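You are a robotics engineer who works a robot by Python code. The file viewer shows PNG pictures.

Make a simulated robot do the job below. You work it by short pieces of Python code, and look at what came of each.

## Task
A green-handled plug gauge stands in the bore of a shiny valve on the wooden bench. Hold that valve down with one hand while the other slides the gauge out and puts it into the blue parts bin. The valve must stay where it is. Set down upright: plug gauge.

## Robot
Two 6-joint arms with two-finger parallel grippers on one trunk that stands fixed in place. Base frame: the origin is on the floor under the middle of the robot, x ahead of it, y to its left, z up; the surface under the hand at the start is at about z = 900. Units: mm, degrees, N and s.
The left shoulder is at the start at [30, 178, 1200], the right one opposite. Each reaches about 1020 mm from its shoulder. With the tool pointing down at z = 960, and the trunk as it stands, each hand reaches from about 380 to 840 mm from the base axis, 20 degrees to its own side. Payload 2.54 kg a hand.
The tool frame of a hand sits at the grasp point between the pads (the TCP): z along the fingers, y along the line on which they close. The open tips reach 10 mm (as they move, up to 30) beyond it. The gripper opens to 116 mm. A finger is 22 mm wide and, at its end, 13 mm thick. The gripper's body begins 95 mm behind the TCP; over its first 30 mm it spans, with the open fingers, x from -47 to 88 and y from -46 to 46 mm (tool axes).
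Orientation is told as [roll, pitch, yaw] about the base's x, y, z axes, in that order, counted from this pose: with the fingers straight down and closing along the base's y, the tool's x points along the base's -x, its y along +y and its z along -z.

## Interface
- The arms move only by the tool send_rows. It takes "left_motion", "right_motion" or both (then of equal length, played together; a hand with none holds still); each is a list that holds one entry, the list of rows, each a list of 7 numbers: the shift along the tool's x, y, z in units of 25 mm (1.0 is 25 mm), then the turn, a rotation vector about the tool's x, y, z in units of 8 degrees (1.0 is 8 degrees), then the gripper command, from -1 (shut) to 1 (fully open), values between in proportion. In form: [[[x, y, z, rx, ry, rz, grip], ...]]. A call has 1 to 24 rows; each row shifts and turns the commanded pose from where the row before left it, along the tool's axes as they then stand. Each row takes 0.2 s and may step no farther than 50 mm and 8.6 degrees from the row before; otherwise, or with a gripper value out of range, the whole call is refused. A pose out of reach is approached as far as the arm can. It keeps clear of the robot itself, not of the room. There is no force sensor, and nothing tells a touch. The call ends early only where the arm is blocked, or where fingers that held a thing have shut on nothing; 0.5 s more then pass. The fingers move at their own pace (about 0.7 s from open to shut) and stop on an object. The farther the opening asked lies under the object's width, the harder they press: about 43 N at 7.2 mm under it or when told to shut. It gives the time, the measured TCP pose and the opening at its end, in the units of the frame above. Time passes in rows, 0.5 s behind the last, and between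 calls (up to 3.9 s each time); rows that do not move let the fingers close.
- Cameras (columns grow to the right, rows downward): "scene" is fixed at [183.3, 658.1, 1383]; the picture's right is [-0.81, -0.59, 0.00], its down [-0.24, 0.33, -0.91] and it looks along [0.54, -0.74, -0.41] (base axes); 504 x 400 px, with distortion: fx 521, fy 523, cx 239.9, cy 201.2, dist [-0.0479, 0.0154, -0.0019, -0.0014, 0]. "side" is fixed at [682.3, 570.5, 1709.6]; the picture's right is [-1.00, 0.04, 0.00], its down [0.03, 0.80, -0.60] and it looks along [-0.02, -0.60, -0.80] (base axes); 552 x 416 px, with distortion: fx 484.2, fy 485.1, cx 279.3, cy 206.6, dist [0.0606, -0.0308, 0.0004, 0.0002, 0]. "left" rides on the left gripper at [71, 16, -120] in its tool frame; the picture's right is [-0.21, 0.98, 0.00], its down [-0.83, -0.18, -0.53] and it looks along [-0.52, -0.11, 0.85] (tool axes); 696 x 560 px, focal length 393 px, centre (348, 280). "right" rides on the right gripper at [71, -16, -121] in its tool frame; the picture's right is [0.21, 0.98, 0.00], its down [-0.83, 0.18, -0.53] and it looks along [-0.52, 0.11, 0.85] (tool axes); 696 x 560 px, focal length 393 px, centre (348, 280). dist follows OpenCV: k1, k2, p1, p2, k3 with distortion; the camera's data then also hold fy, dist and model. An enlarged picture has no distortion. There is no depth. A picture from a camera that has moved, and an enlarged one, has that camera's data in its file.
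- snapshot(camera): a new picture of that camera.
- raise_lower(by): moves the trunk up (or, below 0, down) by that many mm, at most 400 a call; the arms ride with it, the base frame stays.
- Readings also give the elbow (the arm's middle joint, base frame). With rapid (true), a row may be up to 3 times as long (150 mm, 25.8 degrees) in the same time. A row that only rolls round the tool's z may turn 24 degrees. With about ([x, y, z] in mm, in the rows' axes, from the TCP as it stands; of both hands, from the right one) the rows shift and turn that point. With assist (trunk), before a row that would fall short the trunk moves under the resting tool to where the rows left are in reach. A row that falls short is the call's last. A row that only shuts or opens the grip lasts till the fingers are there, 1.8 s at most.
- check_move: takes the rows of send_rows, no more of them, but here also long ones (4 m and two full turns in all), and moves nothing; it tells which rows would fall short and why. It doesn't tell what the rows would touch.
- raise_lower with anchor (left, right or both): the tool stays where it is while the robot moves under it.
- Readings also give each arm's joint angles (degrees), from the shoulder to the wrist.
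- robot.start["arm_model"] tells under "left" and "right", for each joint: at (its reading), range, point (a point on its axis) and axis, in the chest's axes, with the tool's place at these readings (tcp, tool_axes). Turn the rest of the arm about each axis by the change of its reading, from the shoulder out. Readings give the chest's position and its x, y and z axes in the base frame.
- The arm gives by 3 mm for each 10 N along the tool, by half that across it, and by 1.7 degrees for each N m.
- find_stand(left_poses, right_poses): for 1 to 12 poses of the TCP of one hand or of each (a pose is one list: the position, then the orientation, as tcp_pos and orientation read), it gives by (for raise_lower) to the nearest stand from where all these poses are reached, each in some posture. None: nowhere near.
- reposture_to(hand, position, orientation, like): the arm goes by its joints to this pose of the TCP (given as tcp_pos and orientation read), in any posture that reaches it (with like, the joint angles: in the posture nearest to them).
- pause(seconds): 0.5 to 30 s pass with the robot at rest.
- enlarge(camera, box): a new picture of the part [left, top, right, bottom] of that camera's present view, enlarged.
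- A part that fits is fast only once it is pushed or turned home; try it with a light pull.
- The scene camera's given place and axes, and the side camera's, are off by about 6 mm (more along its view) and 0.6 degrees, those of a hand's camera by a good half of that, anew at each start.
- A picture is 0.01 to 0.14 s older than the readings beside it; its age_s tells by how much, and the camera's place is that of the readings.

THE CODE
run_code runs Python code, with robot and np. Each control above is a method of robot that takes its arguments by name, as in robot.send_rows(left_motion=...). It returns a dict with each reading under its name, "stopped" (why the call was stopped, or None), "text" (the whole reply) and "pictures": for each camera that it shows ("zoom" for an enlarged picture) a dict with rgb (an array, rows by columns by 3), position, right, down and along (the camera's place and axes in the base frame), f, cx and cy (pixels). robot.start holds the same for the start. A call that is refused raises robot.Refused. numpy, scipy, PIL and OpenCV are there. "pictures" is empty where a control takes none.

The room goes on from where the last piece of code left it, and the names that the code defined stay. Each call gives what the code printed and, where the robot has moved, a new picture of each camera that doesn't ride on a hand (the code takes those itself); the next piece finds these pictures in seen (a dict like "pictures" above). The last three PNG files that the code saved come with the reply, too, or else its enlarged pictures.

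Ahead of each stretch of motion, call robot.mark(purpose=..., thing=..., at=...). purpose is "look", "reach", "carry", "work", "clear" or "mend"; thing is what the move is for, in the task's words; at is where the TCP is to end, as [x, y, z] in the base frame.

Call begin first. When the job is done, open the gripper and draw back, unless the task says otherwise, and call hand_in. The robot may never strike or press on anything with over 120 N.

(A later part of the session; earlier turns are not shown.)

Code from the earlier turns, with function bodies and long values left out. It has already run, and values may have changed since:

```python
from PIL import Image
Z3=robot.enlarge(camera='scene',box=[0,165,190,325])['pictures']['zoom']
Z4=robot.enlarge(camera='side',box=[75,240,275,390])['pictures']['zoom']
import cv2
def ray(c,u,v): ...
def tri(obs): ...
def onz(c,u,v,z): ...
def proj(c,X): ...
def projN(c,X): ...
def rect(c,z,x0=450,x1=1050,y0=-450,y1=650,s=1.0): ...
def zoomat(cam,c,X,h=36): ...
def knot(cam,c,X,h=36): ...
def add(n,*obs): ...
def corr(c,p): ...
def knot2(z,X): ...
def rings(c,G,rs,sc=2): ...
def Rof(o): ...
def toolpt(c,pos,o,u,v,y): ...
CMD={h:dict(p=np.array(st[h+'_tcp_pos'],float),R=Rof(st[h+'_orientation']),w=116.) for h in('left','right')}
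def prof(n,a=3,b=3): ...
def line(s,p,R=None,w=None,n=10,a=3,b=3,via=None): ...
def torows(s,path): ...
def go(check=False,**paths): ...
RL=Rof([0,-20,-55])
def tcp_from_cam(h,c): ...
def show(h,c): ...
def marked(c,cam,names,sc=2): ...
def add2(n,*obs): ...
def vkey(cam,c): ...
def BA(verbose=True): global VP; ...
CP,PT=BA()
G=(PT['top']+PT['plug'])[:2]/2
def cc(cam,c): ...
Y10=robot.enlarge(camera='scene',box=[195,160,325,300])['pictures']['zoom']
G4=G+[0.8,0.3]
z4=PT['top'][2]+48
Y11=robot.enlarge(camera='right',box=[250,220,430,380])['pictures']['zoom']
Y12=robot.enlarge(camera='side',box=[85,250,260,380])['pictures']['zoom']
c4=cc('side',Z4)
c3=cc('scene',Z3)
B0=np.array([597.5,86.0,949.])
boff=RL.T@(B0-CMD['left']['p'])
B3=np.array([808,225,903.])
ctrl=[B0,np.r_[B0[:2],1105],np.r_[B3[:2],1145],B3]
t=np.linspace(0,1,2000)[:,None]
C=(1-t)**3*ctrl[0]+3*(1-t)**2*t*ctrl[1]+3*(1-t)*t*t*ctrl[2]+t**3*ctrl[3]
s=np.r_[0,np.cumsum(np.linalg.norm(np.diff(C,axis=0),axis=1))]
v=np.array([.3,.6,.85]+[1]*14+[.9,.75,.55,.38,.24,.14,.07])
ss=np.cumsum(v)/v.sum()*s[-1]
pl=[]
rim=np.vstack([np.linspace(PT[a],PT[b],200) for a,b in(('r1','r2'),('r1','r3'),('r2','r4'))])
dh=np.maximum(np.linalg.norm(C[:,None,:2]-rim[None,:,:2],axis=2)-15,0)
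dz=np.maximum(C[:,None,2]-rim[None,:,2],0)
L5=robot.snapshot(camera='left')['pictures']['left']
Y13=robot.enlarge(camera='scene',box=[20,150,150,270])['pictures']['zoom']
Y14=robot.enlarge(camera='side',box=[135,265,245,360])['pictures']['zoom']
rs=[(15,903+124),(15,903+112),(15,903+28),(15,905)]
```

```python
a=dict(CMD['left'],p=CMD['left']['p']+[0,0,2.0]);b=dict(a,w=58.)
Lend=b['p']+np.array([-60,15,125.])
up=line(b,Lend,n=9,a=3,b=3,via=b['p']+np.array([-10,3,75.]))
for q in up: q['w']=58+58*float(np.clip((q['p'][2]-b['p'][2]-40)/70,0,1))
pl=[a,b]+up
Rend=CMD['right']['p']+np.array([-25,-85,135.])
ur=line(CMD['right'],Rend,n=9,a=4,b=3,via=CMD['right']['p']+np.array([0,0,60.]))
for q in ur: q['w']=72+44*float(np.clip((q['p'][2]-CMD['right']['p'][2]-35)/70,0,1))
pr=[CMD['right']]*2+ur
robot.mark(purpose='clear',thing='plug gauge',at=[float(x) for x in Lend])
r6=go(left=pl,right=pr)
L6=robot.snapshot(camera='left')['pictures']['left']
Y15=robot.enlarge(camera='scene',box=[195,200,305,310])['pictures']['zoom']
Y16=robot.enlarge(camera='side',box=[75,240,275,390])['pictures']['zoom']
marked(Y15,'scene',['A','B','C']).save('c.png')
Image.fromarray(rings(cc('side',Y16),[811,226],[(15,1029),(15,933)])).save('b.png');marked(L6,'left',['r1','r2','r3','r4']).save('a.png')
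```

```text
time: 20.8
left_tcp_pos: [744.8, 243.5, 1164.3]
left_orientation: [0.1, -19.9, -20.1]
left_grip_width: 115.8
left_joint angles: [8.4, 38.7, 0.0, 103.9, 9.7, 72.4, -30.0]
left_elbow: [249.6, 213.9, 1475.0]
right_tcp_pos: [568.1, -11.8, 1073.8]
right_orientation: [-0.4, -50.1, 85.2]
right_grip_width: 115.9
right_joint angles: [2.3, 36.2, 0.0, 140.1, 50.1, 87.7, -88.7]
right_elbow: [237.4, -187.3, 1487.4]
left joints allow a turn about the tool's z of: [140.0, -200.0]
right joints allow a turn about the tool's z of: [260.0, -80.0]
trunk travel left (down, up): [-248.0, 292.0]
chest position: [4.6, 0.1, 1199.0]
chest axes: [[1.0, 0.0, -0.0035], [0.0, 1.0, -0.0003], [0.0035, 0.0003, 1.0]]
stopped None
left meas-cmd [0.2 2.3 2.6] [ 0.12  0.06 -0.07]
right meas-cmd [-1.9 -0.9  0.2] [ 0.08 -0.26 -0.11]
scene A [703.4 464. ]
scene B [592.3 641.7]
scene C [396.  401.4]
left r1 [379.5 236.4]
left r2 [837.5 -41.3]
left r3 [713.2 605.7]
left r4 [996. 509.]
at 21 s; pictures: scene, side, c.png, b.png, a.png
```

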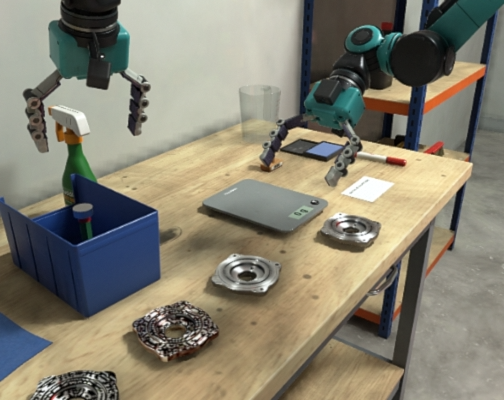

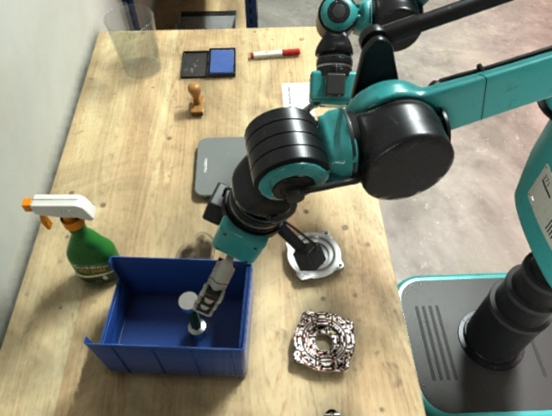

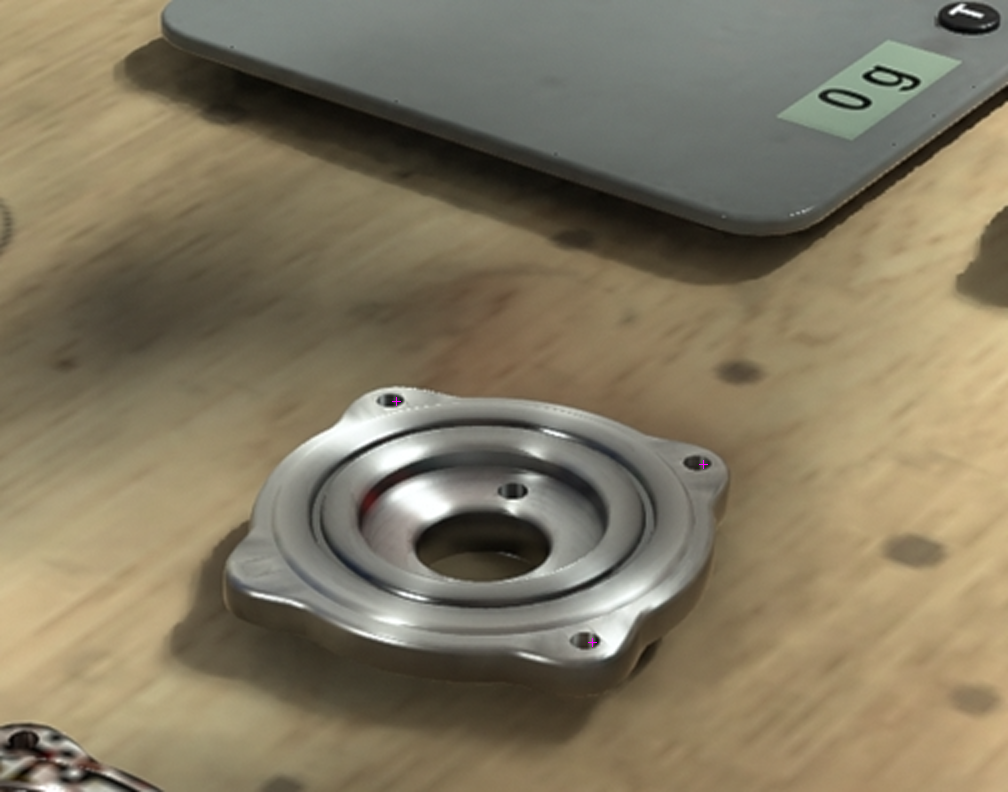

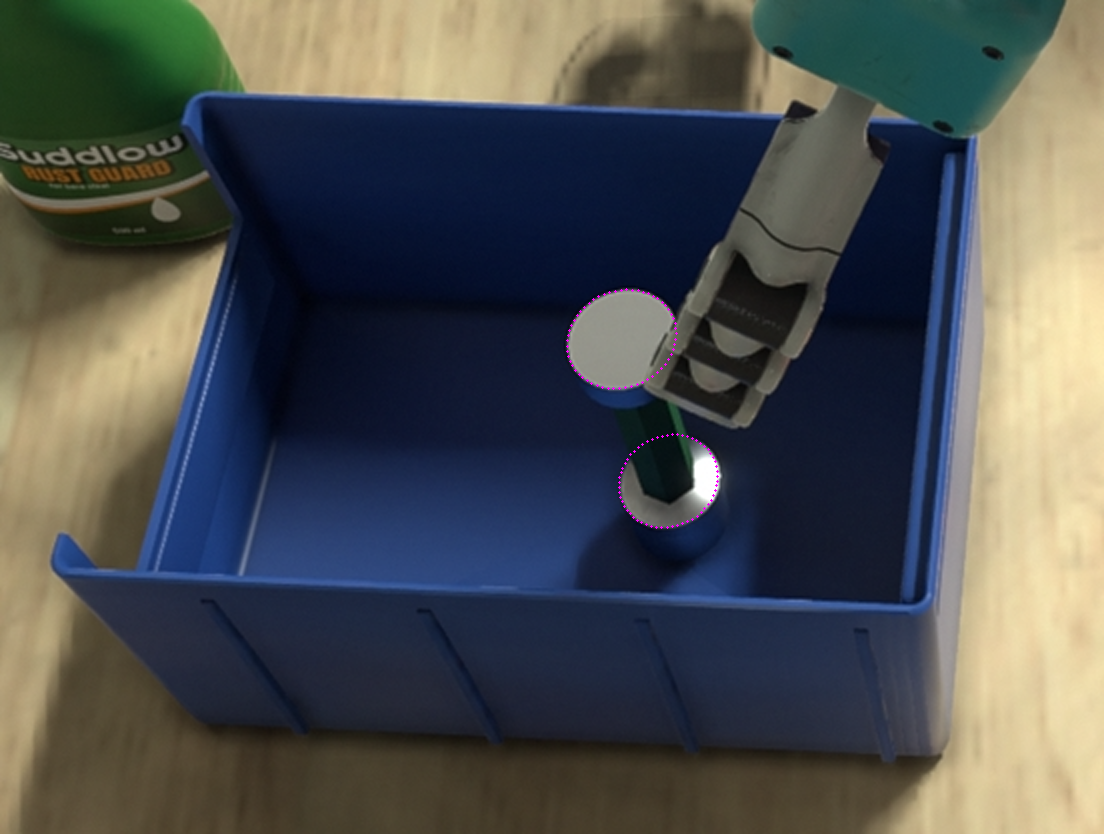

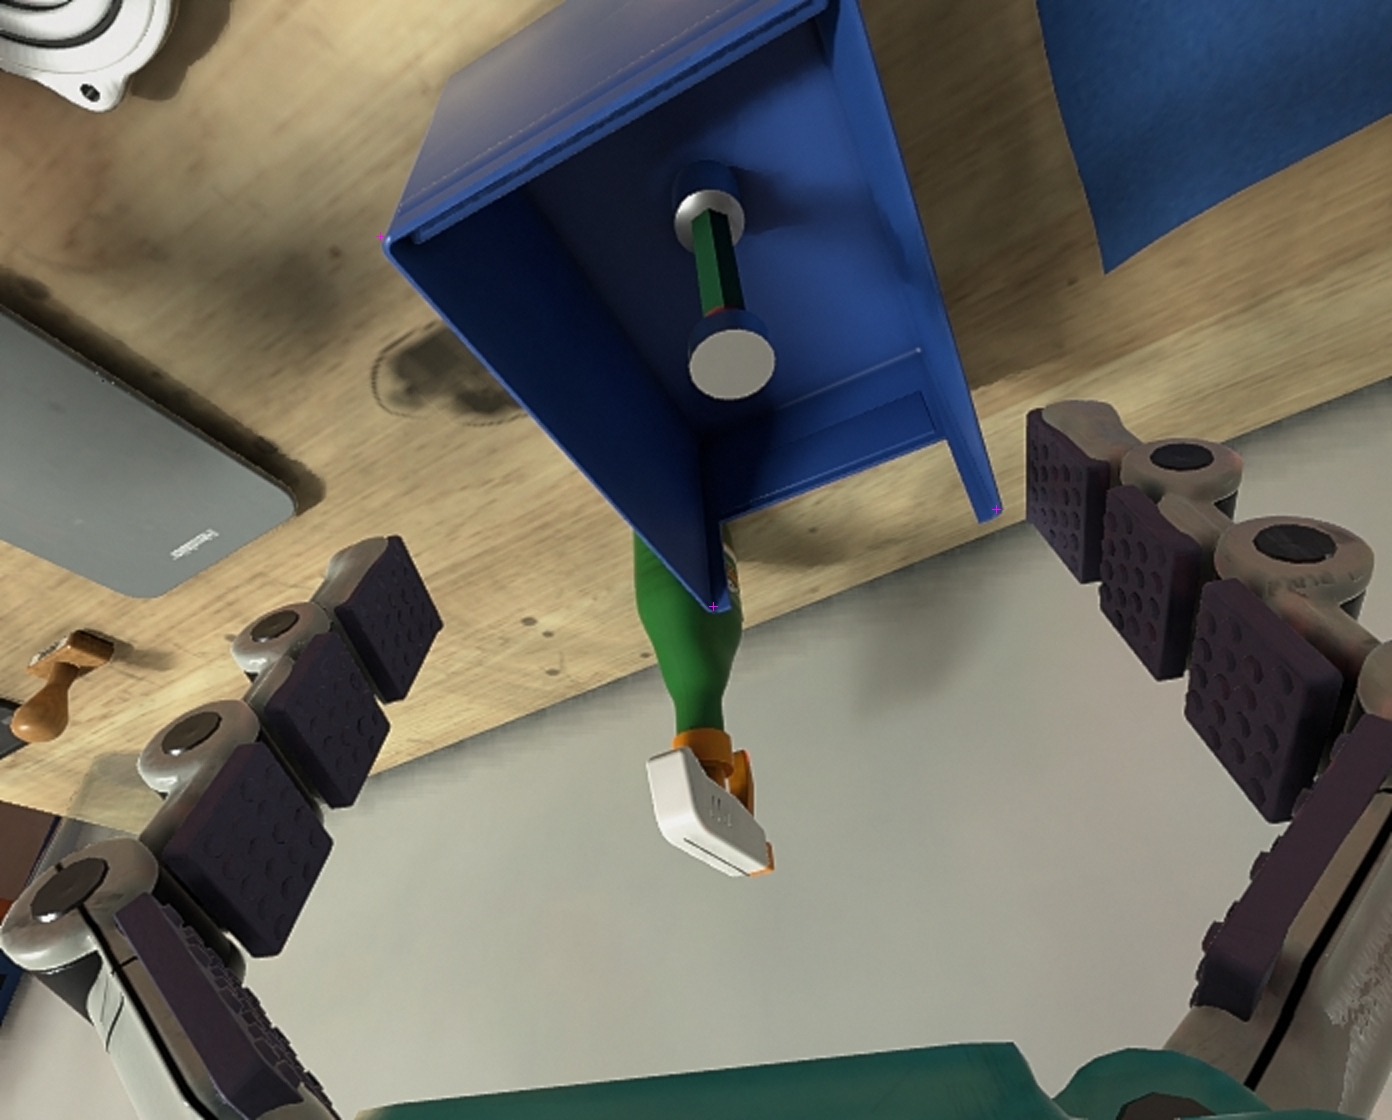

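Request:
hand_in()

```text
Handed in.
```

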